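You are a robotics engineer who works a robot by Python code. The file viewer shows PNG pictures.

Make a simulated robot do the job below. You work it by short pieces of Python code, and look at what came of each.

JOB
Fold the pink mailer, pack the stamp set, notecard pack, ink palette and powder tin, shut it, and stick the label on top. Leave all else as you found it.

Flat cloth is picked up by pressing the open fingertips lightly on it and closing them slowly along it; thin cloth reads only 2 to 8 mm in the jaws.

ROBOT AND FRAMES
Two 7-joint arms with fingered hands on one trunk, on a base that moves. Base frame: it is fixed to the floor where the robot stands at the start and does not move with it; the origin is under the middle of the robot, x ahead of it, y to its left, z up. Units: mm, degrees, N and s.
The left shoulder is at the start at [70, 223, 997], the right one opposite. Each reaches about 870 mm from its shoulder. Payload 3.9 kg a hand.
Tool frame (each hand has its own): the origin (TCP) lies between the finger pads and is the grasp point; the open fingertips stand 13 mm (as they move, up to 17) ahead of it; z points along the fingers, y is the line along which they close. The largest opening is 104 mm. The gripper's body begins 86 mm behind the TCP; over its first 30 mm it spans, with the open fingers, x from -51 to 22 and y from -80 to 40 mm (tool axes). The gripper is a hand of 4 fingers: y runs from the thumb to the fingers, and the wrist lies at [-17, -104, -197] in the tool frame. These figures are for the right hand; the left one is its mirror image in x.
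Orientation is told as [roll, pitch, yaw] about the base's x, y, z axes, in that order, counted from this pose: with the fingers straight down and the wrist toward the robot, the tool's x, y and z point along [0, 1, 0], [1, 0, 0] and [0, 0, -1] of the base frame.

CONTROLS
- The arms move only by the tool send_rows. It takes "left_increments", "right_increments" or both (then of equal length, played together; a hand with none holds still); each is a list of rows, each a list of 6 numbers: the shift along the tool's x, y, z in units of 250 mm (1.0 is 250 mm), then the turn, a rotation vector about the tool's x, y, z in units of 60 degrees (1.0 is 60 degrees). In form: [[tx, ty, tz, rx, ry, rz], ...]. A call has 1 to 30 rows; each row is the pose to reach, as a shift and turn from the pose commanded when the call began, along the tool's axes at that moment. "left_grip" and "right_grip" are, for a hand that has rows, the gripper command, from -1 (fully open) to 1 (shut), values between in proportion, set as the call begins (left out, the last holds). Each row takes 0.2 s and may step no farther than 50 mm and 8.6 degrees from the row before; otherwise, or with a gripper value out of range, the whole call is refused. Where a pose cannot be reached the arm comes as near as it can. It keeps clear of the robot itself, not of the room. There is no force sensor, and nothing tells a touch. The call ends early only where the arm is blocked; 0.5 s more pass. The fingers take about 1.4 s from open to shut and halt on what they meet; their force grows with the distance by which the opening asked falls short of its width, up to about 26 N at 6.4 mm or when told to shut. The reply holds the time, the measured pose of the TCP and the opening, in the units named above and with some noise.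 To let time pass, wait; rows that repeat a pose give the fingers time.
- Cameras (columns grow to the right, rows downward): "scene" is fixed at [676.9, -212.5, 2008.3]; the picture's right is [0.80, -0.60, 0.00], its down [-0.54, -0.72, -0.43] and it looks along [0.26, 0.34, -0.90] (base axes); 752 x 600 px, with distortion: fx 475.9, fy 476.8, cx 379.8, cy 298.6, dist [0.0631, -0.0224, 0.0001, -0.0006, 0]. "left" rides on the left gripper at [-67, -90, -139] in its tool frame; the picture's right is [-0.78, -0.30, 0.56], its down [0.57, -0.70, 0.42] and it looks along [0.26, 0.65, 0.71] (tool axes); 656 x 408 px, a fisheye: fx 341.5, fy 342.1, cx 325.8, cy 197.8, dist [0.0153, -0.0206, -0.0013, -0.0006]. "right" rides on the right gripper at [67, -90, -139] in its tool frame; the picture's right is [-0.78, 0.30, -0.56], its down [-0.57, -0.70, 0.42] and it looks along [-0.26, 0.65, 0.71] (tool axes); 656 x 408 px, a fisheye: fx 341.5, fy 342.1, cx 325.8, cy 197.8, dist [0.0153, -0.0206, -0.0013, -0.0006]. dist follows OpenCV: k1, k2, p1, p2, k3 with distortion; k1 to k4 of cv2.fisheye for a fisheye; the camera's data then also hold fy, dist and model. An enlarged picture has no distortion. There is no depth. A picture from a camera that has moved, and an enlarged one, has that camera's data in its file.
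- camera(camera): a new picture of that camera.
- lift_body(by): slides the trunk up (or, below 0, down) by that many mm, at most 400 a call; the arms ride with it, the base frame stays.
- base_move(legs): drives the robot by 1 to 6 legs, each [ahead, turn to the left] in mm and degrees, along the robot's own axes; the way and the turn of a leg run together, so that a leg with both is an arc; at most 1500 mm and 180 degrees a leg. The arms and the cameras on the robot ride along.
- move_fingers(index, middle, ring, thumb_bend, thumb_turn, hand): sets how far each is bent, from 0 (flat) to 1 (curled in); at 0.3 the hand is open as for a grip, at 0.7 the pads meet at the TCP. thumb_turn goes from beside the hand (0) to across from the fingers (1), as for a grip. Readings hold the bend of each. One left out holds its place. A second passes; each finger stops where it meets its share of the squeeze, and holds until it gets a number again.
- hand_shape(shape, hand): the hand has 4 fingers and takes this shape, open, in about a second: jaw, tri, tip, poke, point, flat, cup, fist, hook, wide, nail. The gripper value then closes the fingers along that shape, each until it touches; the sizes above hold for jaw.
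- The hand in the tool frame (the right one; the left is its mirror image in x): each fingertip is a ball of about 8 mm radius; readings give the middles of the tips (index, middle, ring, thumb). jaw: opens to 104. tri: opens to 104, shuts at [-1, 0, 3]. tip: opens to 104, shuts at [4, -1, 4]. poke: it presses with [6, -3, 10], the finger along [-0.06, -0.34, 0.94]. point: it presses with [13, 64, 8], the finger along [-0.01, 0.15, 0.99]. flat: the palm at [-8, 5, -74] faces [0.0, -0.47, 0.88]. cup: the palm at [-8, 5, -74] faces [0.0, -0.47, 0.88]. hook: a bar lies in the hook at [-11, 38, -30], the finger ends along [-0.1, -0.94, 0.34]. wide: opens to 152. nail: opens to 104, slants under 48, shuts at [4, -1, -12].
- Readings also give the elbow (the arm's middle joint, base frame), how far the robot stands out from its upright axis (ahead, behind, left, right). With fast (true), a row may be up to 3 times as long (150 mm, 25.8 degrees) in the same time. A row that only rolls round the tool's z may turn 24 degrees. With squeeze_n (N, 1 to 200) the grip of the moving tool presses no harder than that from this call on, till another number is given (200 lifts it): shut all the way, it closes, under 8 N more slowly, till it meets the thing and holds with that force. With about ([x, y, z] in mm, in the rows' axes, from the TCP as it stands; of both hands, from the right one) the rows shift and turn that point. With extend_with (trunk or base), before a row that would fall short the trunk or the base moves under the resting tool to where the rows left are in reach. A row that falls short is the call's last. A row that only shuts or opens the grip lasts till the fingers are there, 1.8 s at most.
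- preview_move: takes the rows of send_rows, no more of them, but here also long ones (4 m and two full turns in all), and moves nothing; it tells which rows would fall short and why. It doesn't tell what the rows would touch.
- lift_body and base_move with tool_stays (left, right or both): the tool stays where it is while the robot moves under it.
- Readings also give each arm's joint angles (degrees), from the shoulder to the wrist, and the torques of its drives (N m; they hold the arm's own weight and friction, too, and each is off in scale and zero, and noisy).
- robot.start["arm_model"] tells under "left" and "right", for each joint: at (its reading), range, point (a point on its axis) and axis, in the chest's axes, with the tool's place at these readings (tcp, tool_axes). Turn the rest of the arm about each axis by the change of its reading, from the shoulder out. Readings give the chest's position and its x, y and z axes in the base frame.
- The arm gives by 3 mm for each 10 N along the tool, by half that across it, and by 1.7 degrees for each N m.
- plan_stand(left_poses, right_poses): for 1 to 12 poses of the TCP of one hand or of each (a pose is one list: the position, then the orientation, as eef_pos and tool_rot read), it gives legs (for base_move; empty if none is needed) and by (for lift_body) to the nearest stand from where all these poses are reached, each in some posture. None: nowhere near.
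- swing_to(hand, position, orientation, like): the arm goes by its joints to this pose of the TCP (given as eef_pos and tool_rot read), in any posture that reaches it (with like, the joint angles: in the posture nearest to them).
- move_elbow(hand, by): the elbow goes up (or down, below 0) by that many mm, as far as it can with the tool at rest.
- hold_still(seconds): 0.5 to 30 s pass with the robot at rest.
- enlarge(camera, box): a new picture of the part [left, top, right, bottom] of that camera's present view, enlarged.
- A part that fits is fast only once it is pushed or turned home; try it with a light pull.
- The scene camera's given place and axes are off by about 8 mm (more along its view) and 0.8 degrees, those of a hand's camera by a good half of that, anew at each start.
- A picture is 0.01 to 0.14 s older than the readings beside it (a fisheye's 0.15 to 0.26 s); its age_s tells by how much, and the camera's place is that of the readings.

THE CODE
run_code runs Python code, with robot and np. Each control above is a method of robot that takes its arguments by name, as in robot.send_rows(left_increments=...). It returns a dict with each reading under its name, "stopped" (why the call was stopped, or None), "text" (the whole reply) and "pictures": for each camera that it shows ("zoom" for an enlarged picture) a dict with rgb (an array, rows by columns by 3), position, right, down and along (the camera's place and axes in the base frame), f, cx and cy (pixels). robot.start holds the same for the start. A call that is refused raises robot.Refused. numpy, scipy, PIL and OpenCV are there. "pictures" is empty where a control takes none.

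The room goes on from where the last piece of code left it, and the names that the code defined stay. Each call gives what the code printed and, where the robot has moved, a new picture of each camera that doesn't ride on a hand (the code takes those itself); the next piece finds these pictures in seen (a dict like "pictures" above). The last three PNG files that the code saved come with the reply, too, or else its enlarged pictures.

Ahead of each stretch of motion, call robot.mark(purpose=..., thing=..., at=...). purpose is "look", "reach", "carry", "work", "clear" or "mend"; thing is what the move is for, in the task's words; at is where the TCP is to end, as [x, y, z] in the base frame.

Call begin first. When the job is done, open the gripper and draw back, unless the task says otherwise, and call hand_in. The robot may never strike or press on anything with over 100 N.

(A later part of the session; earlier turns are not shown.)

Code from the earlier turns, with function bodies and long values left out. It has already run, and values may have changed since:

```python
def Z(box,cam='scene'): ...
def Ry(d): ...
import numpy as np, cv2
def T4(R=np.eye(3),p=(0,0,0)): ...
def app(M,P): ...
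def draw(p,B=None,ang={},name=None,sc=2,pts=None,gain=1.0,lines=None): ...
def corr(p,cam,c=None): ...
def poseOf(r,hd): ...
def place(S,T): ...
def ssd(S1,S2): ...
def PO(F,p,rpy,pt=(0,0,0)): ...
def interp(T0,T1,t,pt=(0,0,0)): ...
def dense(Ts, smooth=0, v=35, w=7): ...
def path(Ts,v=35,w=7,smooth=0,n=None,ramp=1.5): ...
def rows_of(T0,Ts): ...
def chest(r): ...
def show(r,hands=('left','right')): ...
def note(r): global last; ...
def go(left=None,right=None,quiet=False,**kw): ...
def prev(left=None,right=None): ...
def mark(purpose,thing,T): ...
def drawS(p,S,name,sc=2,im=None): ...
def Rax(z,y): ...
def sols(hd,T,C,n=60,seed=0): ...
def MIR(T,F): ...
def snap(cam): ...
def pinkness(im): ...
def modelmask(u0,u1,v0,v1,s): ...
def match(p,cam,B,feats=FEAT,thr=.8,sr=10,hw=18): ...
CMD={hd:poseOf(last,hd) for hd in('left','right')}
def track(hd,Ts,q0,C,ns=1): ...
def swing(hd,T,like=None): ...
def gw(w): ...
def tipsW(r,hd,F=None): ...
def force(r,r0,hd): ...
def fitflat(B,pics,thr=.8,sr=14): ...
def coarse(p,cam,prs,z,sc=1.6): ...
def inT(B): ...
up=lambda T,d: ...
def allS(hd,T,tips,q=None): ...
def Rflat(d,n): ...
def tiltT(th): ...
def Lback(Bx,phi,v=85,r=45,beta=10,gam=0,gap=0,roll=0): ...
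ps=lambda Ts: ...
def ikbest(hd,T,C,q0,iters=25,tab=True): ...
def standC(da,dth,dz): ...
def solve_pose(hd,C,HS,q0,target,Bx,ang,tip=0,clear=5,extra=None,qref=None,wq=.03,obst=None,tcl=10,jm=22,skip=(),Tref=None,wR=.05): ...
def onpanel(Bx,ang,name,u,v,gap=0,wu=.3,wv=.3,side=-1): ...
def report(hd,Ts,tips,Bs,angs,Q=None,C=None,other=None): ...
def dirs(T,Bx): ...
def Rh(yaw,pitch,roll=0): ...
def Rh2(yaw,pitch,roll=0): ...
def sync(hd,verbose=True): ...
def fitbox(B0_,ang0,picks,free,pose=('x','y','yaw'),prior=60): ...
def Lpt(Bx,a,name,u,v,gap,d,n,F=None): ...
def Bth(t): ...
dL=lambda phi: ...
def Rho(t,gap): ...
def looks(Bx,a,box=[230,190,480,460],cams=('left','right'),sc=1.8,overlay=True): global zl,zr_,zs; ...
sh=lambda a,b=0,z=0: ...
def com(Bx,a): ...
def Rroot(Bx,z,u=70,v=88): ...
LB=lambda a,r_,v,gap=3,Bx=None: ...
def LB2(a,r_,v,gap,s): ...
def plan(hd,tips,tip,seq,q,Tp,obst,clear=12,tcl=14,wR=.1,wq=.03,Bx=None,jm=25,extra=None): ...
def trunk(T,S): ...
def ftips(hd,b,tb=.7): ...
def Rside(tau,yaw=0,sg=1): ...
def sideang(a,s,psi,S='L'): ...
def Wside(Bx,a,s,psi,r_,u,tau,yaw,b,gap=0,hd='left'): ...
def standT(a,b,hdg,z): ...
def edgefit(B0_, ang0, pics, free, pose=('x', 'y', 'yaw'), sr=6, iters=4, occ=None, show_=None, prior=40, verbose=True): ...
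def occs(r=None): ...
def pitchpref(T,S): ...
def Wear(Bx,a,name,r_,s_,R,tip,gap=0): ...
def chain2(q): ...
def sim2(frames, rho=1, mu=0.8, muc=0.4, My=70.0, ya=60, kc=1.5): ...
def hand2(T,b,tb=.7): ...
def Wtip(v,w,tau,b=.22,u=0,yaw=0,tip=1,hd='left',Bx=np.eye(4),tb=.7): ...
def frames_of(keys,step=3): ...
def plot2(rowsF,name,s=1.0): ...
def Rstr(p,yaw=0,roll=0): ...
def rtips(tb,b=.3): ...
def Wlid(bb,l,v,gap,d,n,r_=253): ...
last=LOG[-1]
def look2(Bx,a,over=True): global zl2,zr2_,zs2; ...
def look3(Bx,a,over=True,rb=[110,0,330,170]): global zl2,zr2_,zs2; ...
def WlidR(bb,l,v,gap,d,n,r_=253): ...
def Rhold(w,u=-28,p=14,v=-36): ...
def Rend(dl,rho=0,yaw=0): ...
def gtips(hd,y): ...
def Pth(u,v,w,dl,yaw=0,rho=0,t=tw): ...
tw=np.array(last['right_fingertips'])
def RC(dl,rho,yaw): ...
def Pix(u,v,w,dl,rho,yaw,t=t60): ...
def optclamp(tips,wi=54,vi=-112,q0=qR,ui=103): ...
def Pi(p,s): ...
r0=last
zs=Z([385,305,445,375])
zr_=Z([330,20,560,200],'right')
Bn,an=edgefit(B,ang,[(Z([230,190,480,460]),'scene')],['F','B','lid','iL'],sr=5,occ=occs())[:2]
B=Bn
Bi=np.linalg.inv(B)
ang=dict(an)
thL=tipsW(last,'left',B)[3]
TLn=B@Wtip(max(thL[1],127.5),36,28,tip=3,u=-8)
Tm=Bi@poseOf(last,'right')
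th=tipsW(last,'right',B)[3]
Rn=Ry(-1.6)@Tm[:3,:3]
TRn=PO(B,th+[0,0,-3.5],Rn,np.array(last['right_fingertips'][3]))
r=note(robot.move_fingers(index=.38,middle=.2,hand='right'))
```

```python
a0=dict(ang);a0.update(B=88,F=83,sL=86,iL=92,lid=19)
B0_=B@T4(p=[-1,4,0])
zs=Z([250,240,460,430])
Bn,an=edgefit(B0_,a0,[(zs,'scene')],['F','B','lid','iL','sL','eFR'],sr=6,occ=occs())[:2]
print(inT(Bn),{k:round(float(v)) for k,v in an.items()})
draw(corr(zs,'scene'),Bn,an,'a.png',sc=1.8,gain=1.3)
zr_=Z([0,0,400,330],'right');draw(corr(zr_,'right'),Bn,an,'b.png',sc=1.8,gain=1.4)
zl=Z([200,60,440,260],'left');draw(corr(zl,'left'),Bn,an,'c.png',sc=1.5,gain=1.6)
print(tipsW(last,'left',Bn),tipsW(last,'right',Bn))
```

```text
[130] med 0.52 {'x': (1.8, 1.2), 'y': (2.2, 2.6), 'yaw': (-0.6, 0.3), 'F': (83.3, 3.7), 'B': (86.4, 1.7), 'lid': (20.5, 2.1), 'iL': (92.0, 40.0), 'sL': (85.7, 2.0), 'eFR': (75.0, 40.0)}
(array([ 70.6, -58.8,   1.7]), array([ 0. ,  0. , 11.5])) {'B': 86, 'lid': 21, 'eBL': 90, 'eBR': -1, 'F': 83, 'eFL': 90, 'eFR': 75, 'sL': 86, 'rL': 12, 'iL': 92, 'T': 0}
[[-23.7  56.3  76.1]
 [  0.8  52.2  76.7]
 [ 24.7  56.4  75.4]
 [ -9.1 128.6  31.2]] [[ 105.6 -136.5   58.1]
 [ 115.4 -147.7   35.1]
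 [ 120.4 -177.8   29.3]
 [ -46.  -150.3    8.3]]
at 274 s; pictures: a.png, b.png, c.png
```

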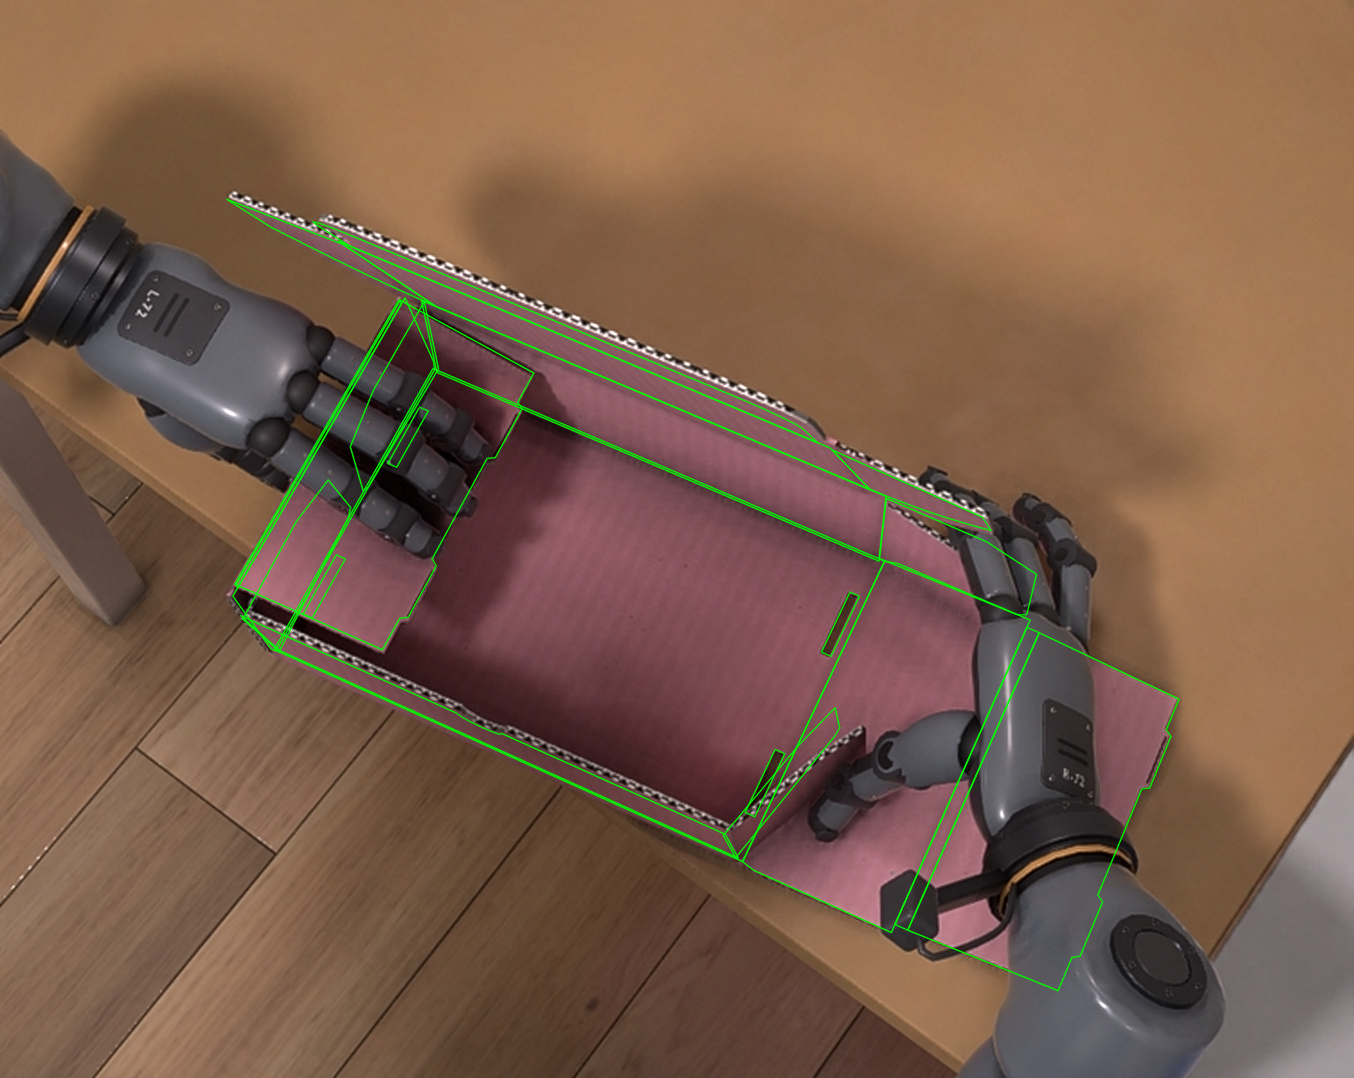

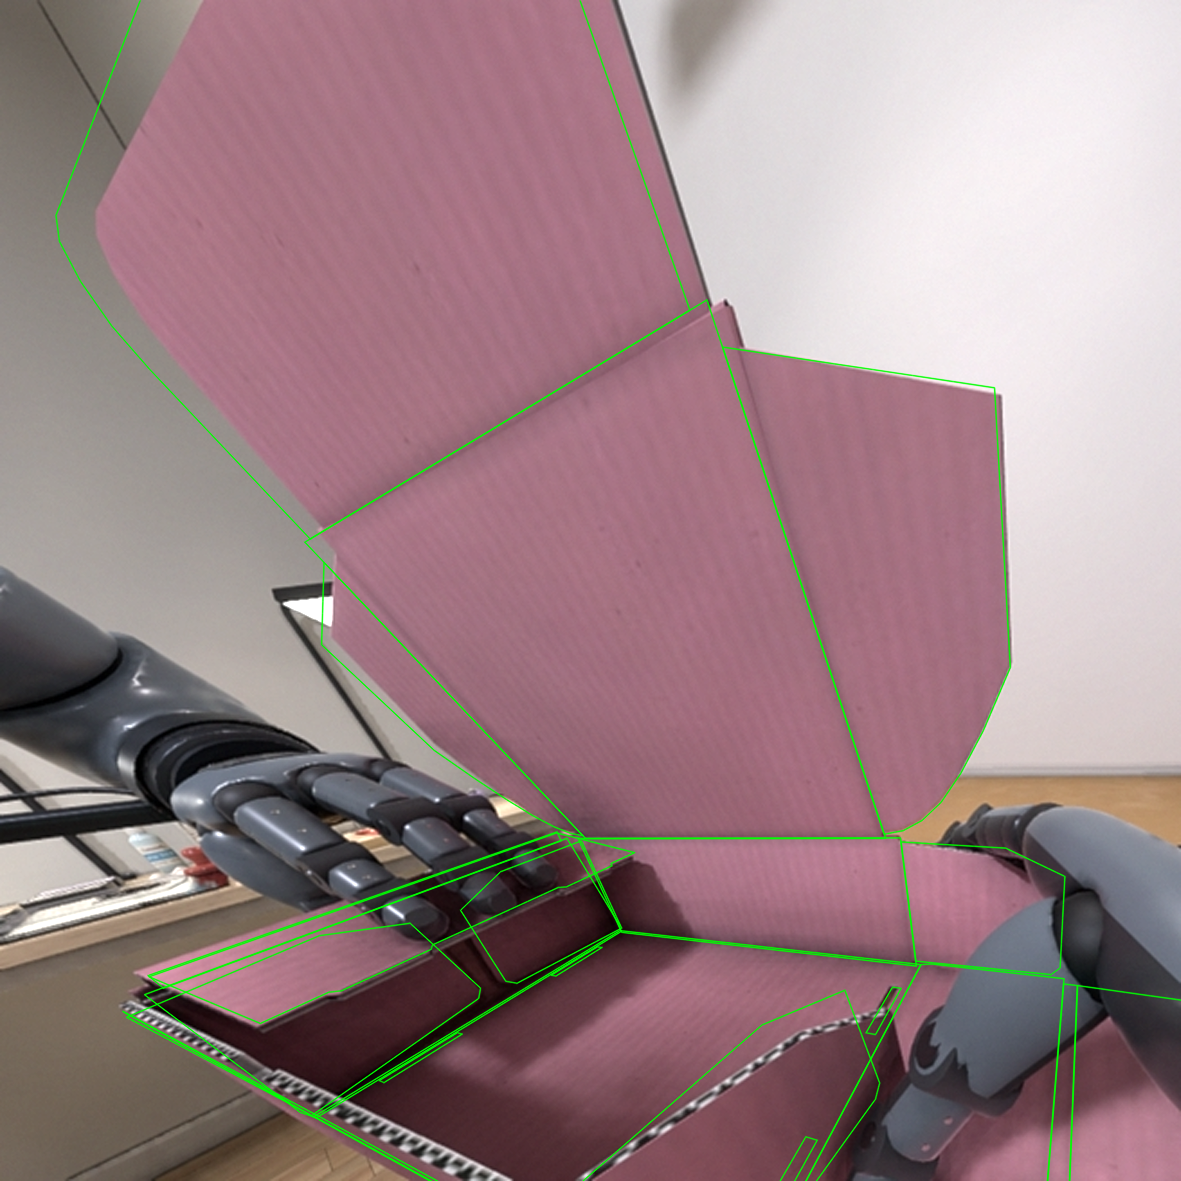

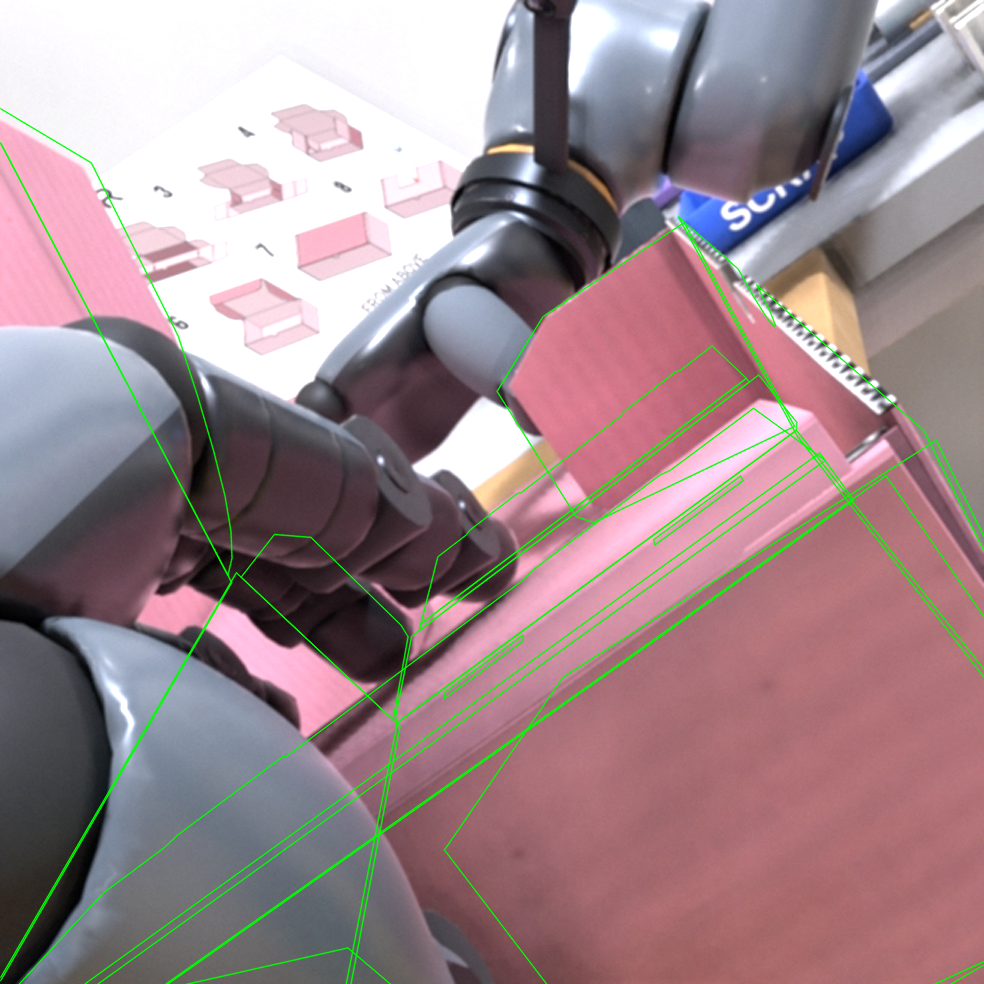

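```python
B=Bn;Bi=np.linalg.inv(B);ang=dict(an);ang['eFR']=62
tl_=np.array(last['left_fingertips'])
TL=B@T4(p=[0,-4,-1])@Bi@CMD['left']
mark('work','pink mailer left inner wall',TL)
r=go(left=[TL]);rl0=r
r=note(robot.move_fingers(index=.52,middle=.52,ring=.52,hand='left'))
show(r);print(force(r,rl0,'left'));print(tipsW(r,'left',B),tipsW(r,'right',B))
looks(B,ang,cams=('right',),overlay=False)
```

```text
t 274.6 stopped None chest [304.0, 45.1, 1206.5]
left table [39.1 48.8 46.3] [ -0.2 -28.4 -78.1] err(table) [0.3 1.2 2.7] rot [-0.4 -0.2  0.1] w 72.1
   q [13.8, 32.9, -18.2, 100.5, 90.7, -62.9, -61.1] tau [12.03, 3.02, 4.27, 7.88, 0.43, 0.52, 0.07] 
   tips [[-13.3, 64.2, 0.2], [11.1, 66.1, 2.1], [35.1, 64.2, 0.8], [1.9, -20.6, 5.2]] [0.26, 0.26, 0.27, 0.66, 1.0]
t 275.6 stopped None chest [303.9, 45.1, 1206.4]
left table [39.2 48.6 45. ] [ -0.3 -28.2 -77.9] err(table) [0.3 0.9 1.4] rot [-0.2 -0.3 -0. ] w 55.3
   q [13.8, 32.9, -18.3, 100.6, 90.6, -62.9, -61.0] tau [11.72, 4.05, 5.61, 7.14, 0.23, 0.68, 0.01] 
   tips [[-10.9, 46.4, 7.0], [11.2, 35.8, 5.1], [32.6, 41.3, 3.9], [4.2, -22.9, 4.8]] [0.38, 0.48, 0.43, 0.66, 1.0]
right table [ 133.9 -188.2   22.6] [ 48.5 -14.7  11.3] err(table) [ 0.9 -2.5  3. ] rot [-0.1 -0.1  0.2] w 142.5
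   q [31.8, 53.5, -63.9, 72.4, -1.1, 25.5, 107.1] tau [12.89, 7.51, 6.51, 2.38, -0.42, 0.17, -0.11] 
   tips [[13.8, 74.0, -5.4], [-11.4, 68.7, 2.9], [-36.7, 82.8, -17.2], [-0.3, -82.4, -13.4]] [0.21, 0.24, 0.13, 0.0, 0.96]
[-0.7 -2.4 -1. ]
[[-20.   67.2  59.1]
 [  2.   77.6  55.7]
 [ 23.5  73.5  59.2]
 [ -5.5 129.4  28.2]] [[ 104.3 -134.5   53.1]
 [ 105.4 -145.    28.2]
 [ 120.3 -176.8   26.3]
 [ -45.7 -149.5    8.4]]
at 276 s; pictures: scene, a.png, c.png
```

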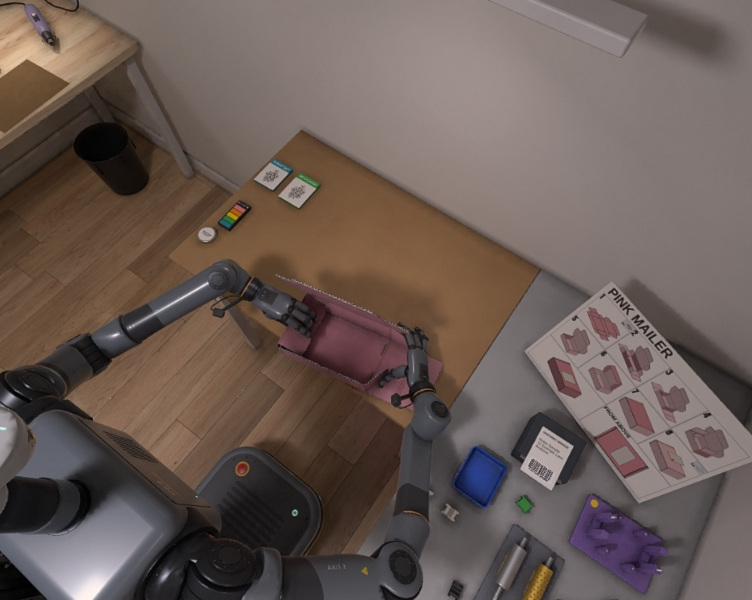

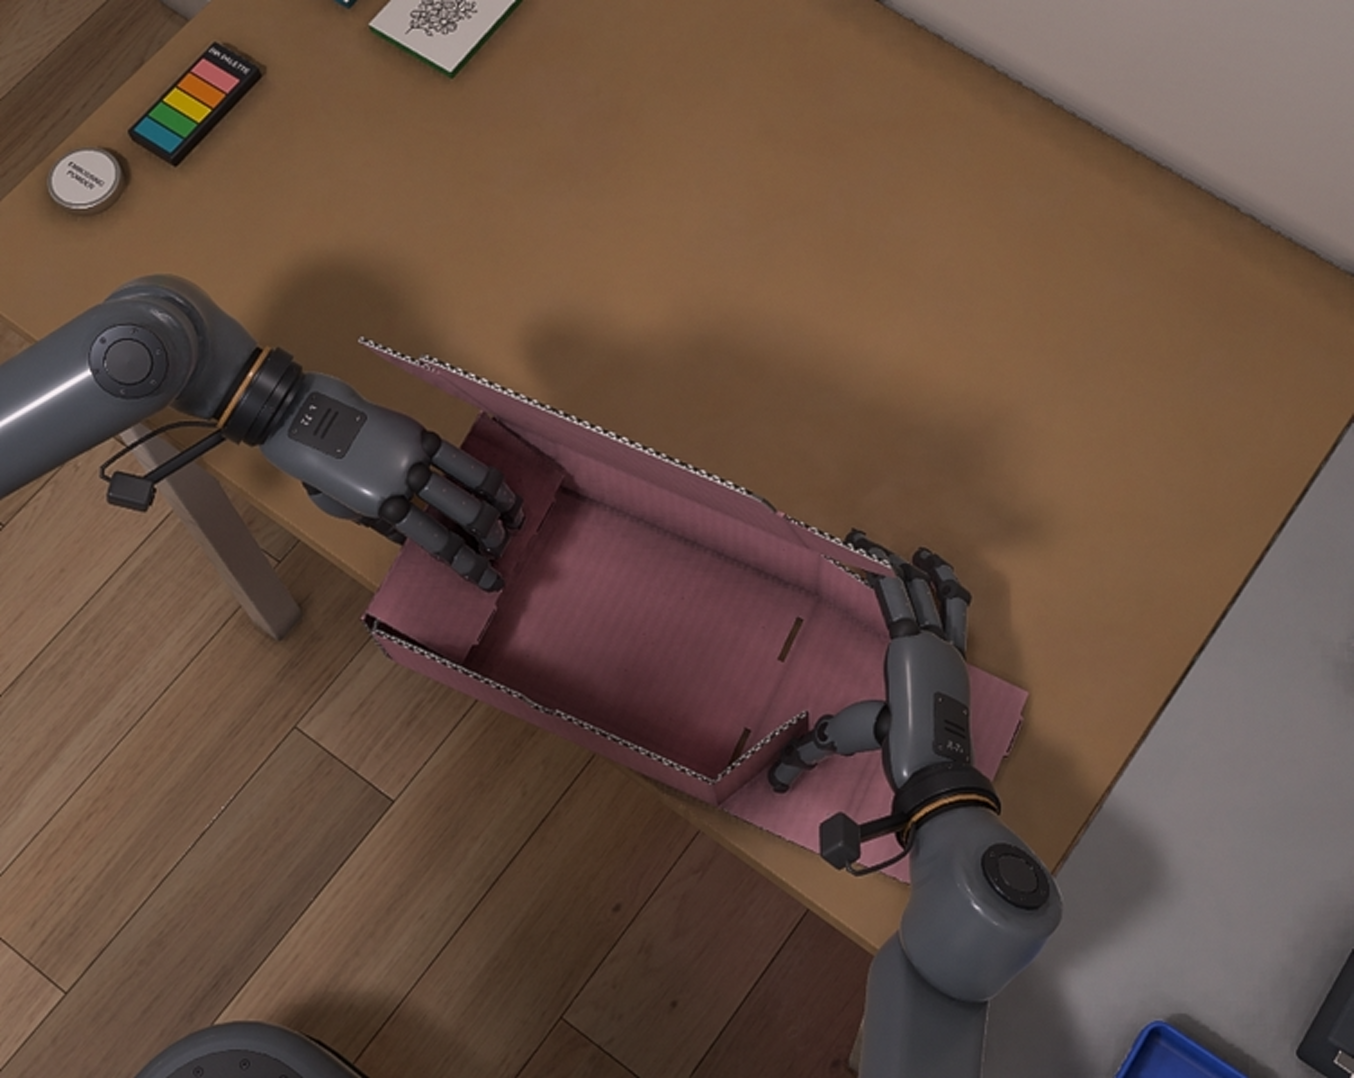

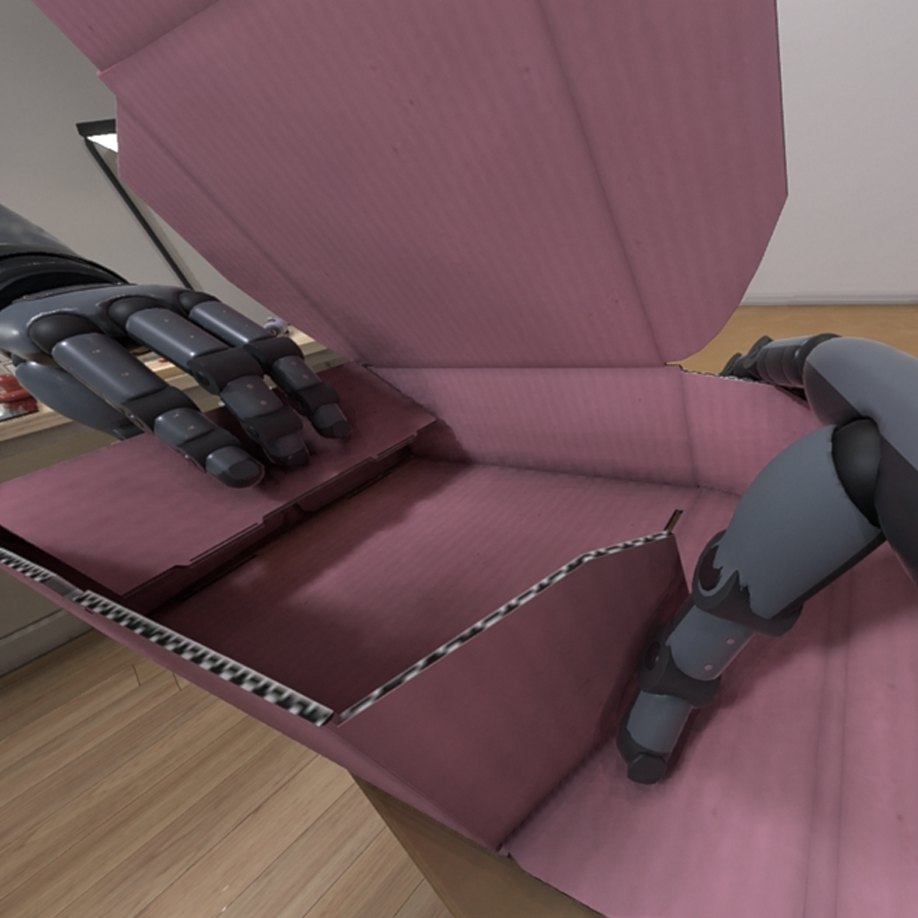

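```python
zs=Z([268,285,338,375]);draw(corr(zs,'scene'),None,{},'a.png',sc=1.6,gain=1.7)
zl=Z([200,60,480,300],'left');draw(corr(zl,'left'),None,{},'b.png',sc=1.8,gain=1.5)
zr_=Z([0,150,260,330],'right');draw(corr(zr_,'right'),None,{},'c.png',sc=1.8,gain=1.7)
```

```text
at 276 s; pictures: a.png, b.png, c.png
```

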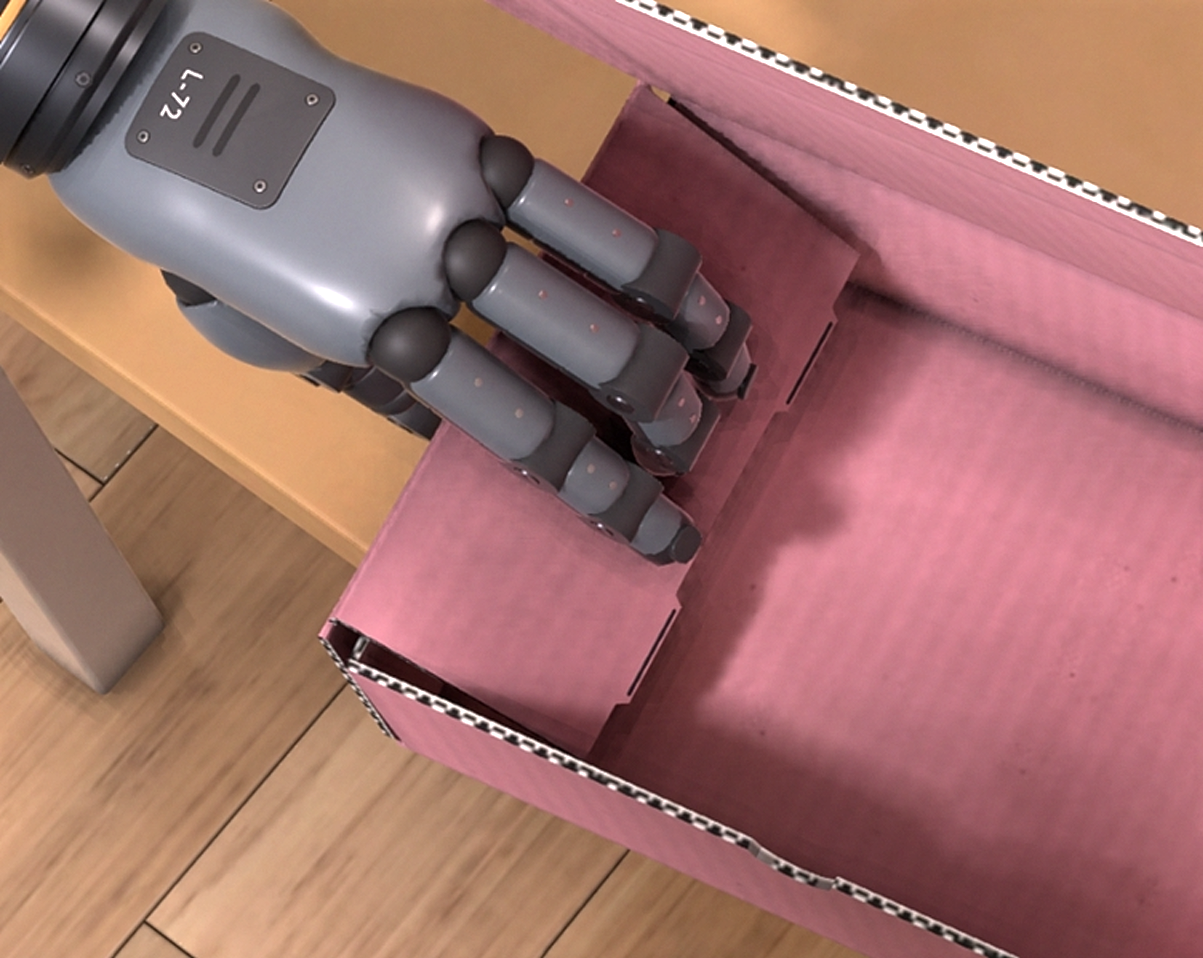

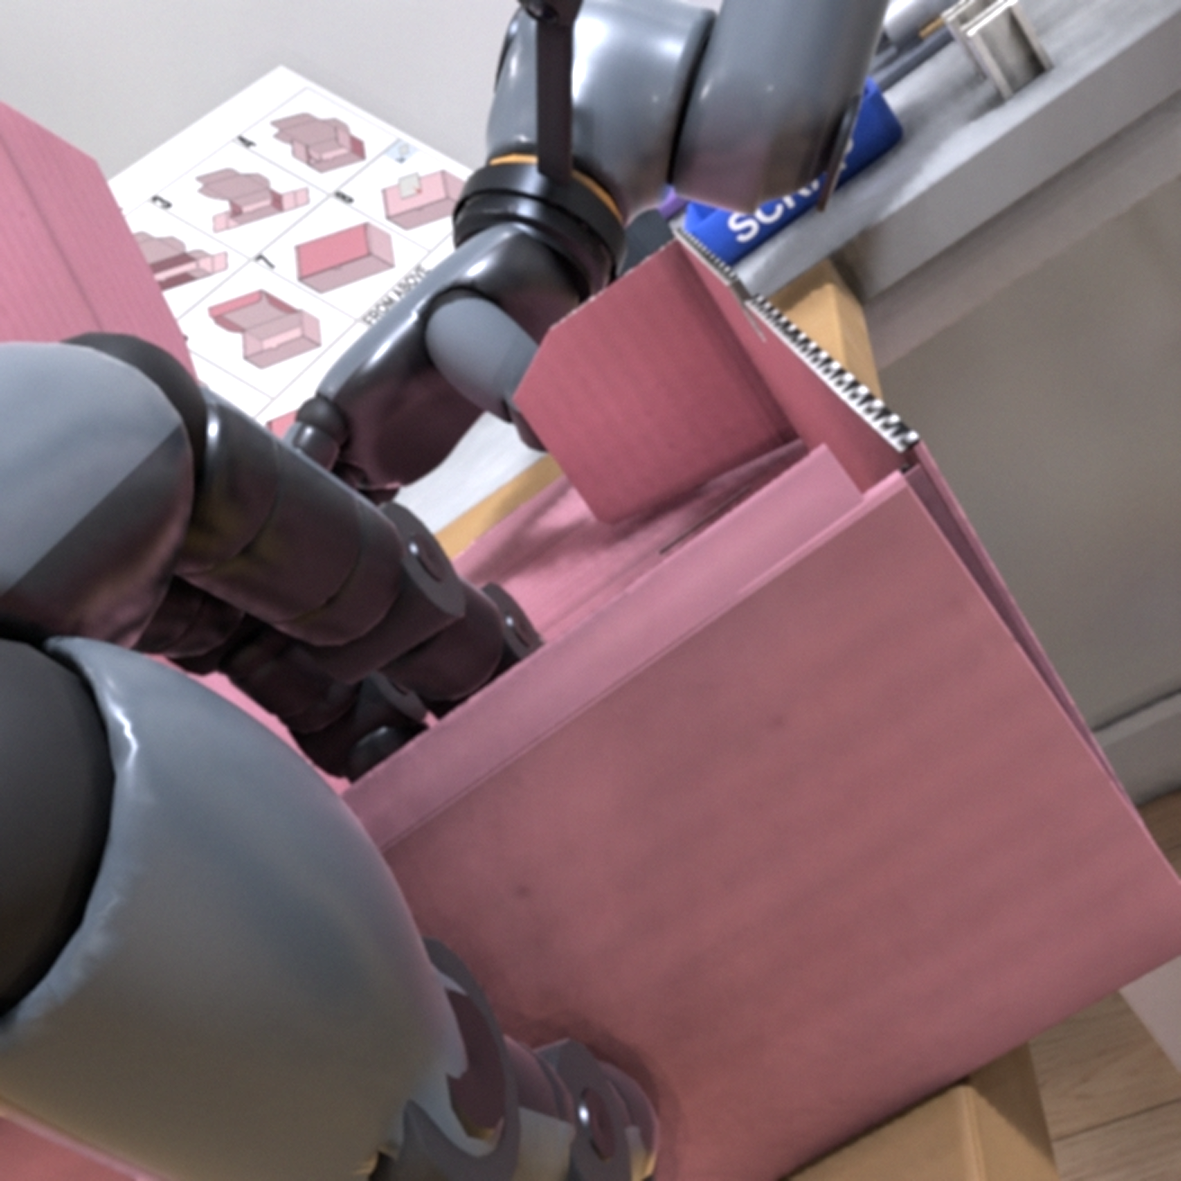

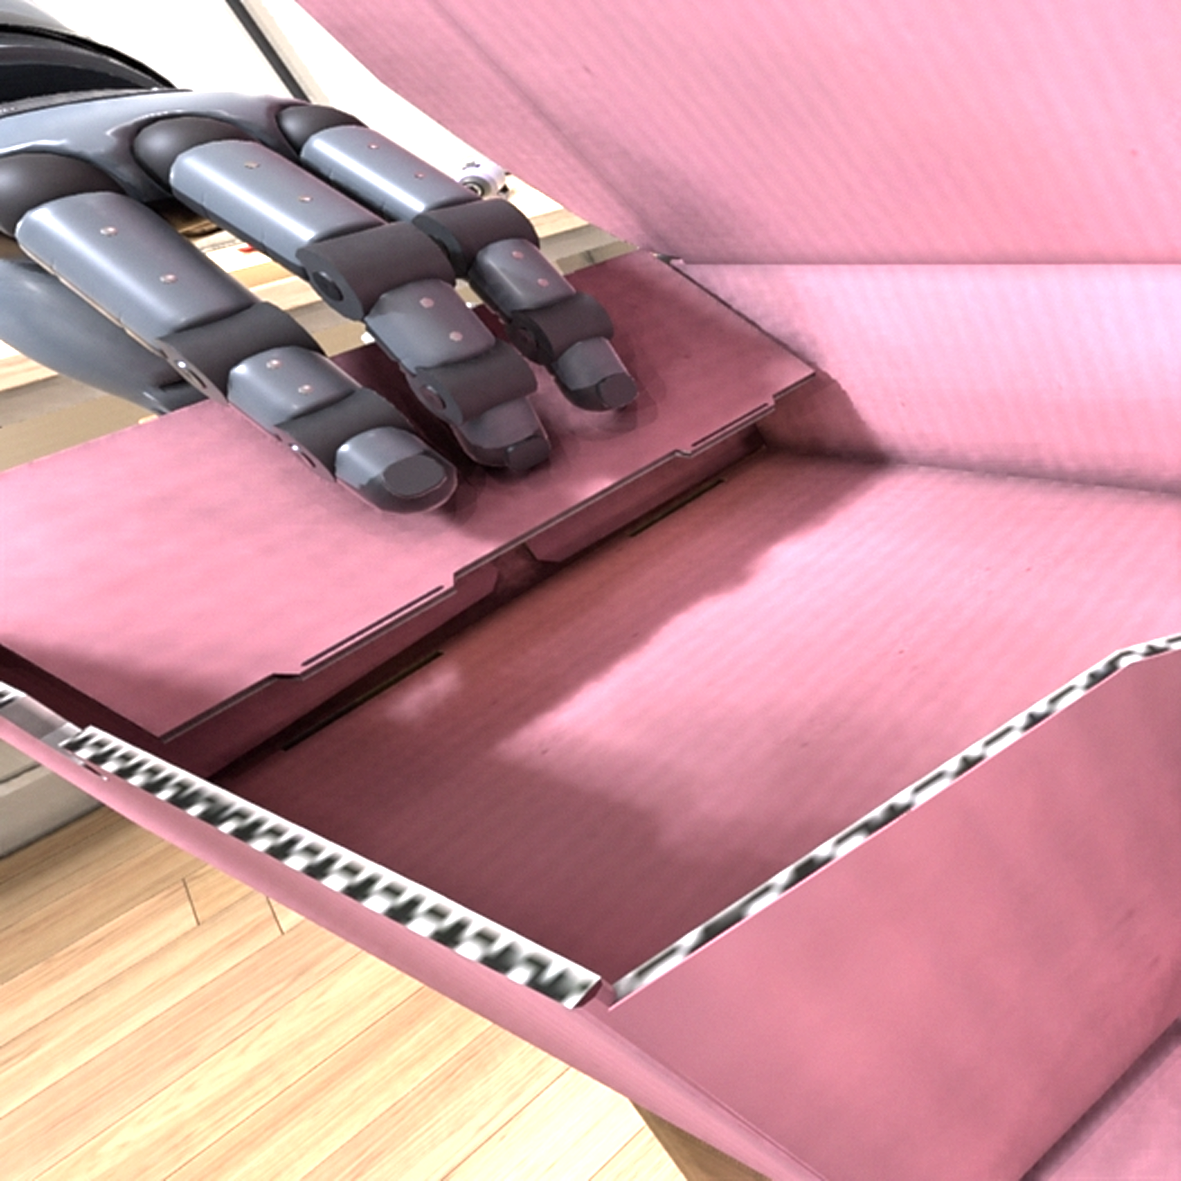

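```python
zs2=Z([250,240,460,430])
Bn,an=edgefit(B,ang,[(zs2,'scene')],['F','B','lid'],sr=6,occ=occs())[:2]
pk=[(zs,'scene',1.6,[((627,703),'iL',(-55,273.6)),((681,604),'iL',(-28.5,273.6)),((787,410),'iL',(28.5,273.6)),((835,320),'iL',(55,273.6)),((860,255),'iL',(73,270.5)),((337,620),'iL',(-76,199.7)),((642,82),'iL',(76,199.7)),((324,637),'sL',(-80,193.5)),((350,663),'F',(-151,117.5)),((750,840),'F',(-151,11)),((836,877),'F',(-151,-11)),((391,733),'sL',(-80,126))]),
 (zl,'left',1.8,[((905,475),'sL',(-80,193.5)),((910,440),'F',(-151,117.5)),((680,238),'F',(-151,-117.5)),((823,445),'iL',(-73,270.5)),((805,443),'F',(-78.5,-117.5))][:3]),
 (zr_,'right',1.8,[((160,738),'iL',(-73,270.5)),((300,677),'iL',(-55,273.6)),((452,588),'iL',(-28.5,273.6)),((683,457),'iL',(28.5,273.6)),((775,409),'iL',(55,273.6)),((815,377),'iL',(73,270.5)),((595,982),'F',(-151,-117.5))])]
a0=dict(an);a0.update(iL=115,sL=85)
res=fitbox(Bn,a0,pk,['F','sL','rL','iL'])
print(inT(res[0]),{k:round(float(v),1) for k,v in res[1].items()})
print(tipsW(last,'left',res[0]))
draw(corr(zs,'scene'),res[0],res[1],'a.png',sc=1.6,gain=1.7)
draw(corr(zl,'left'),res[0],res[1],'b.png',sc=1.5,gain=1.5)
draw(corr(zr_,'right'),res[0],res[1],'c.png',sc=1.5,gain=1.7)
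```

```text
[140] med 0.83 {'x': (-0.1, 1.2), 'y': (-1.5, 0.9), 'yaw': (-0.4, 0.3), 'F': (78.5, 2.9), 'B': (83.9, 2.3), 'lid': (24.7, 2.9)}
  mm [0.8 0.5 0.8 0.9 1.1 1.4 0.8 1.  1.6 0.4 0.7 1.3]
  mm [2.2 3.8 0.9]
  mm [1.2 0.5 1.1 2.7 0.7 0.7 2.5]
{'x': (-0.5, 0.4), 'y': (1.9, 0.9), 'yaw': (0.4, 0.3), 'F': (86.6, 0.6), 'sL': (86.7, 1.4), 'rL': (16.7, 14.0), 'iL': (111.6, 13.3)}
(array([ 70. , -58.4,   1.7]), array([ 0. ,  0. , 11.5])) {'B': 83.9, 'lid': 24.7, 'eBL': 90.0, 'eBR': -1.0, 'F': 86.6, 'eFL': 90.0, 'eFR': 62.0, 'sL': 86.7, 'rL': 16.7, 'iL': 111.6, 'T': 0.5}
[[-19.4  66.8  59.1]
 [  2.6  77.2  55.7]
 [ 24.1  73.1  59.2]
 [ -4.9 129.   28.2]]
at 276 s; pictures: a.png, b.png, c.png
```

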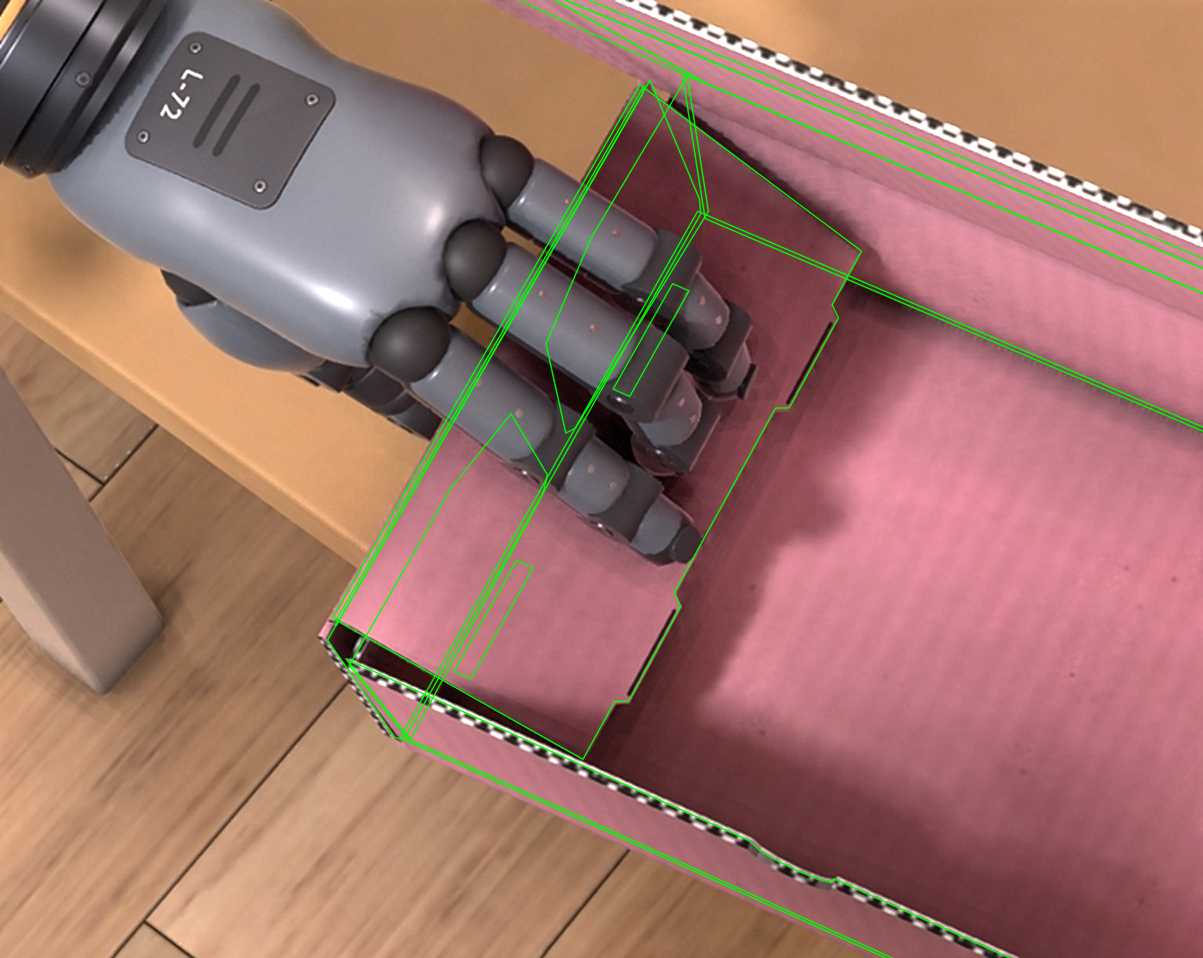

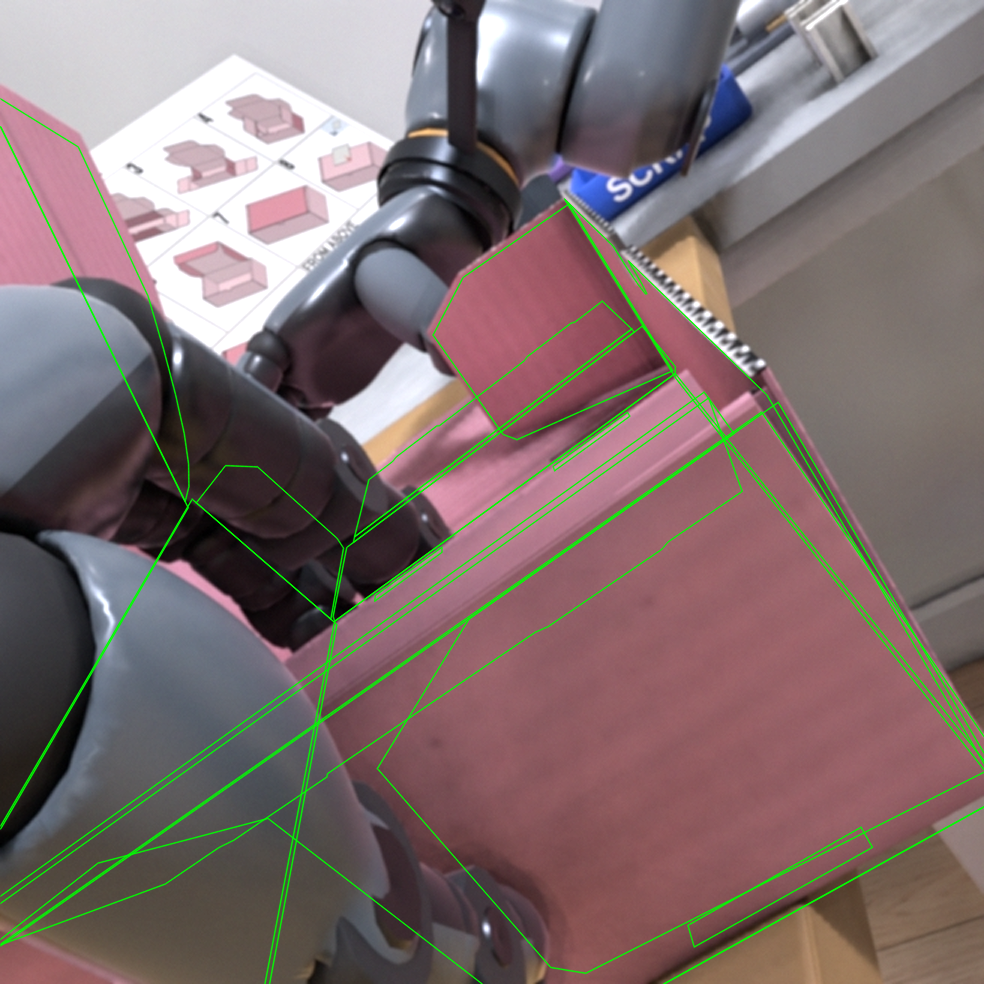

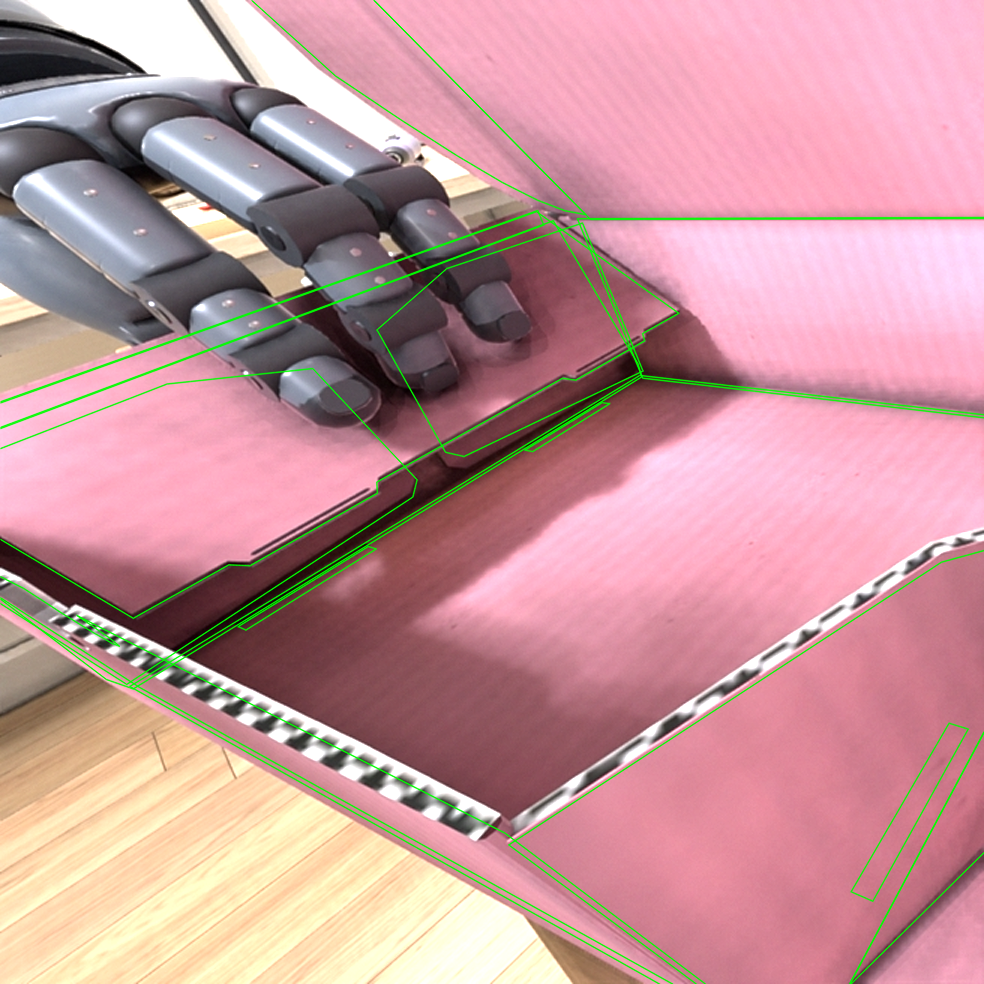

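```python
B=res[0];Bi=np.linalg.inv(B);ang=dict(res[1]);ang['B']=86;ang['lid']=21
TL=B@T4(p=[0,-7,0])@Bi@CMD['left']
mark('work','pink mailer left side wall',TL)
r=note(robot.move_fingers(index=.33,middle=.36,ring=.35,hand='left'))
rl0=r;print(tipsW(r,'left',B))
r=go(left=path([CMD['left'],TL],n=2))
show(r,['right']);print(force(r,rl0,'left'),force(r,r0,'right'));print(tipsW(r,'left',B),tipsW(r,'right',B))
zs=Z([268,285,338,375]);draw(corr(zs,'scene'),B,ang,'a.png',sc=1.6,gain=1.7)
zl=Z([200,60,480,300],'left');draw(corr(zl,'left'),None,{},'b.png',sc=1.4,gain=1.5)
zr_=Z([0,0,460,400],'right');draw(corr(zr_,'right'),B,ang,'c.png',sc=1.6,gain=1.4)
```

```text
[[-19.6  60.   67.1]
 [  3.8  61.2  65.5]
 [ 26.4  63.1  68.5]
 [ -5.1 129.6  28. ]]
t 278.5 stopped None chest [304.0, 45.7, 1207.2]
left table [40.9 42.1 46.7] [ -0.2 -28.2 -78.1] err(table) [0.7 1.3 3.1] rot [-0.2 -0.2  0.1] w 72.4
   q [14.2, 32.5, -19.0, 100.7, 89.8, -62.4, -60.2] tau [11.64, 2.15, 3.75, 7.95, 0.55, 0.72, 0.11] 
   tips [[-11.9, 58.5, 2.8], [11.2, 54.4, 4.1], [33.7, 53.6, 0.7], [4.3, -28.0, 6.6]] [0.3, 0.34, 0.35, 0.37, 1.0]
t 278.5 stopped None chest [304.0, 45.7, 1207.2]
right table [ 134.  -188.    22.4] [ 48.5 -14.5  11.5] err(table) [ 1.  -2.3  2.8] rot [ 0.1 -0.   0.3] w 142.6
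   q [31.8, 53.5, -64.0, 72.3, -1.0, 25.6, 107.1] tau [13.58, 7.38, 6.67, 2.15, -0.49, 0.19, -0.12] 
   tips [[13.8, 74.0, -5.4], [-11.4, 68.7, 2.9], [-36.7, 82.8, -17.2], [-0.3, -82.4, -13.4]] [0.21, 0.24, 0.13, 0.0, 0.96]
[-1.   5.3  2.3] [-0.7 -8.1  9.2]
[[-19.9  51.4  70.2]
 [  3.2  54.5  67.1]
 [ 25.7  57.   69.6]
 [ -4.3 125.9  25.9]] [[ 105.1 -134.6   52.7]
 [ 106.1 -145.1   27.8]
 [ 121.2 -176.9   25.9]
 [ -45.  -149.9    8.4]]
at 278 s; pictures: scene, a.png, b.png, c.png
```

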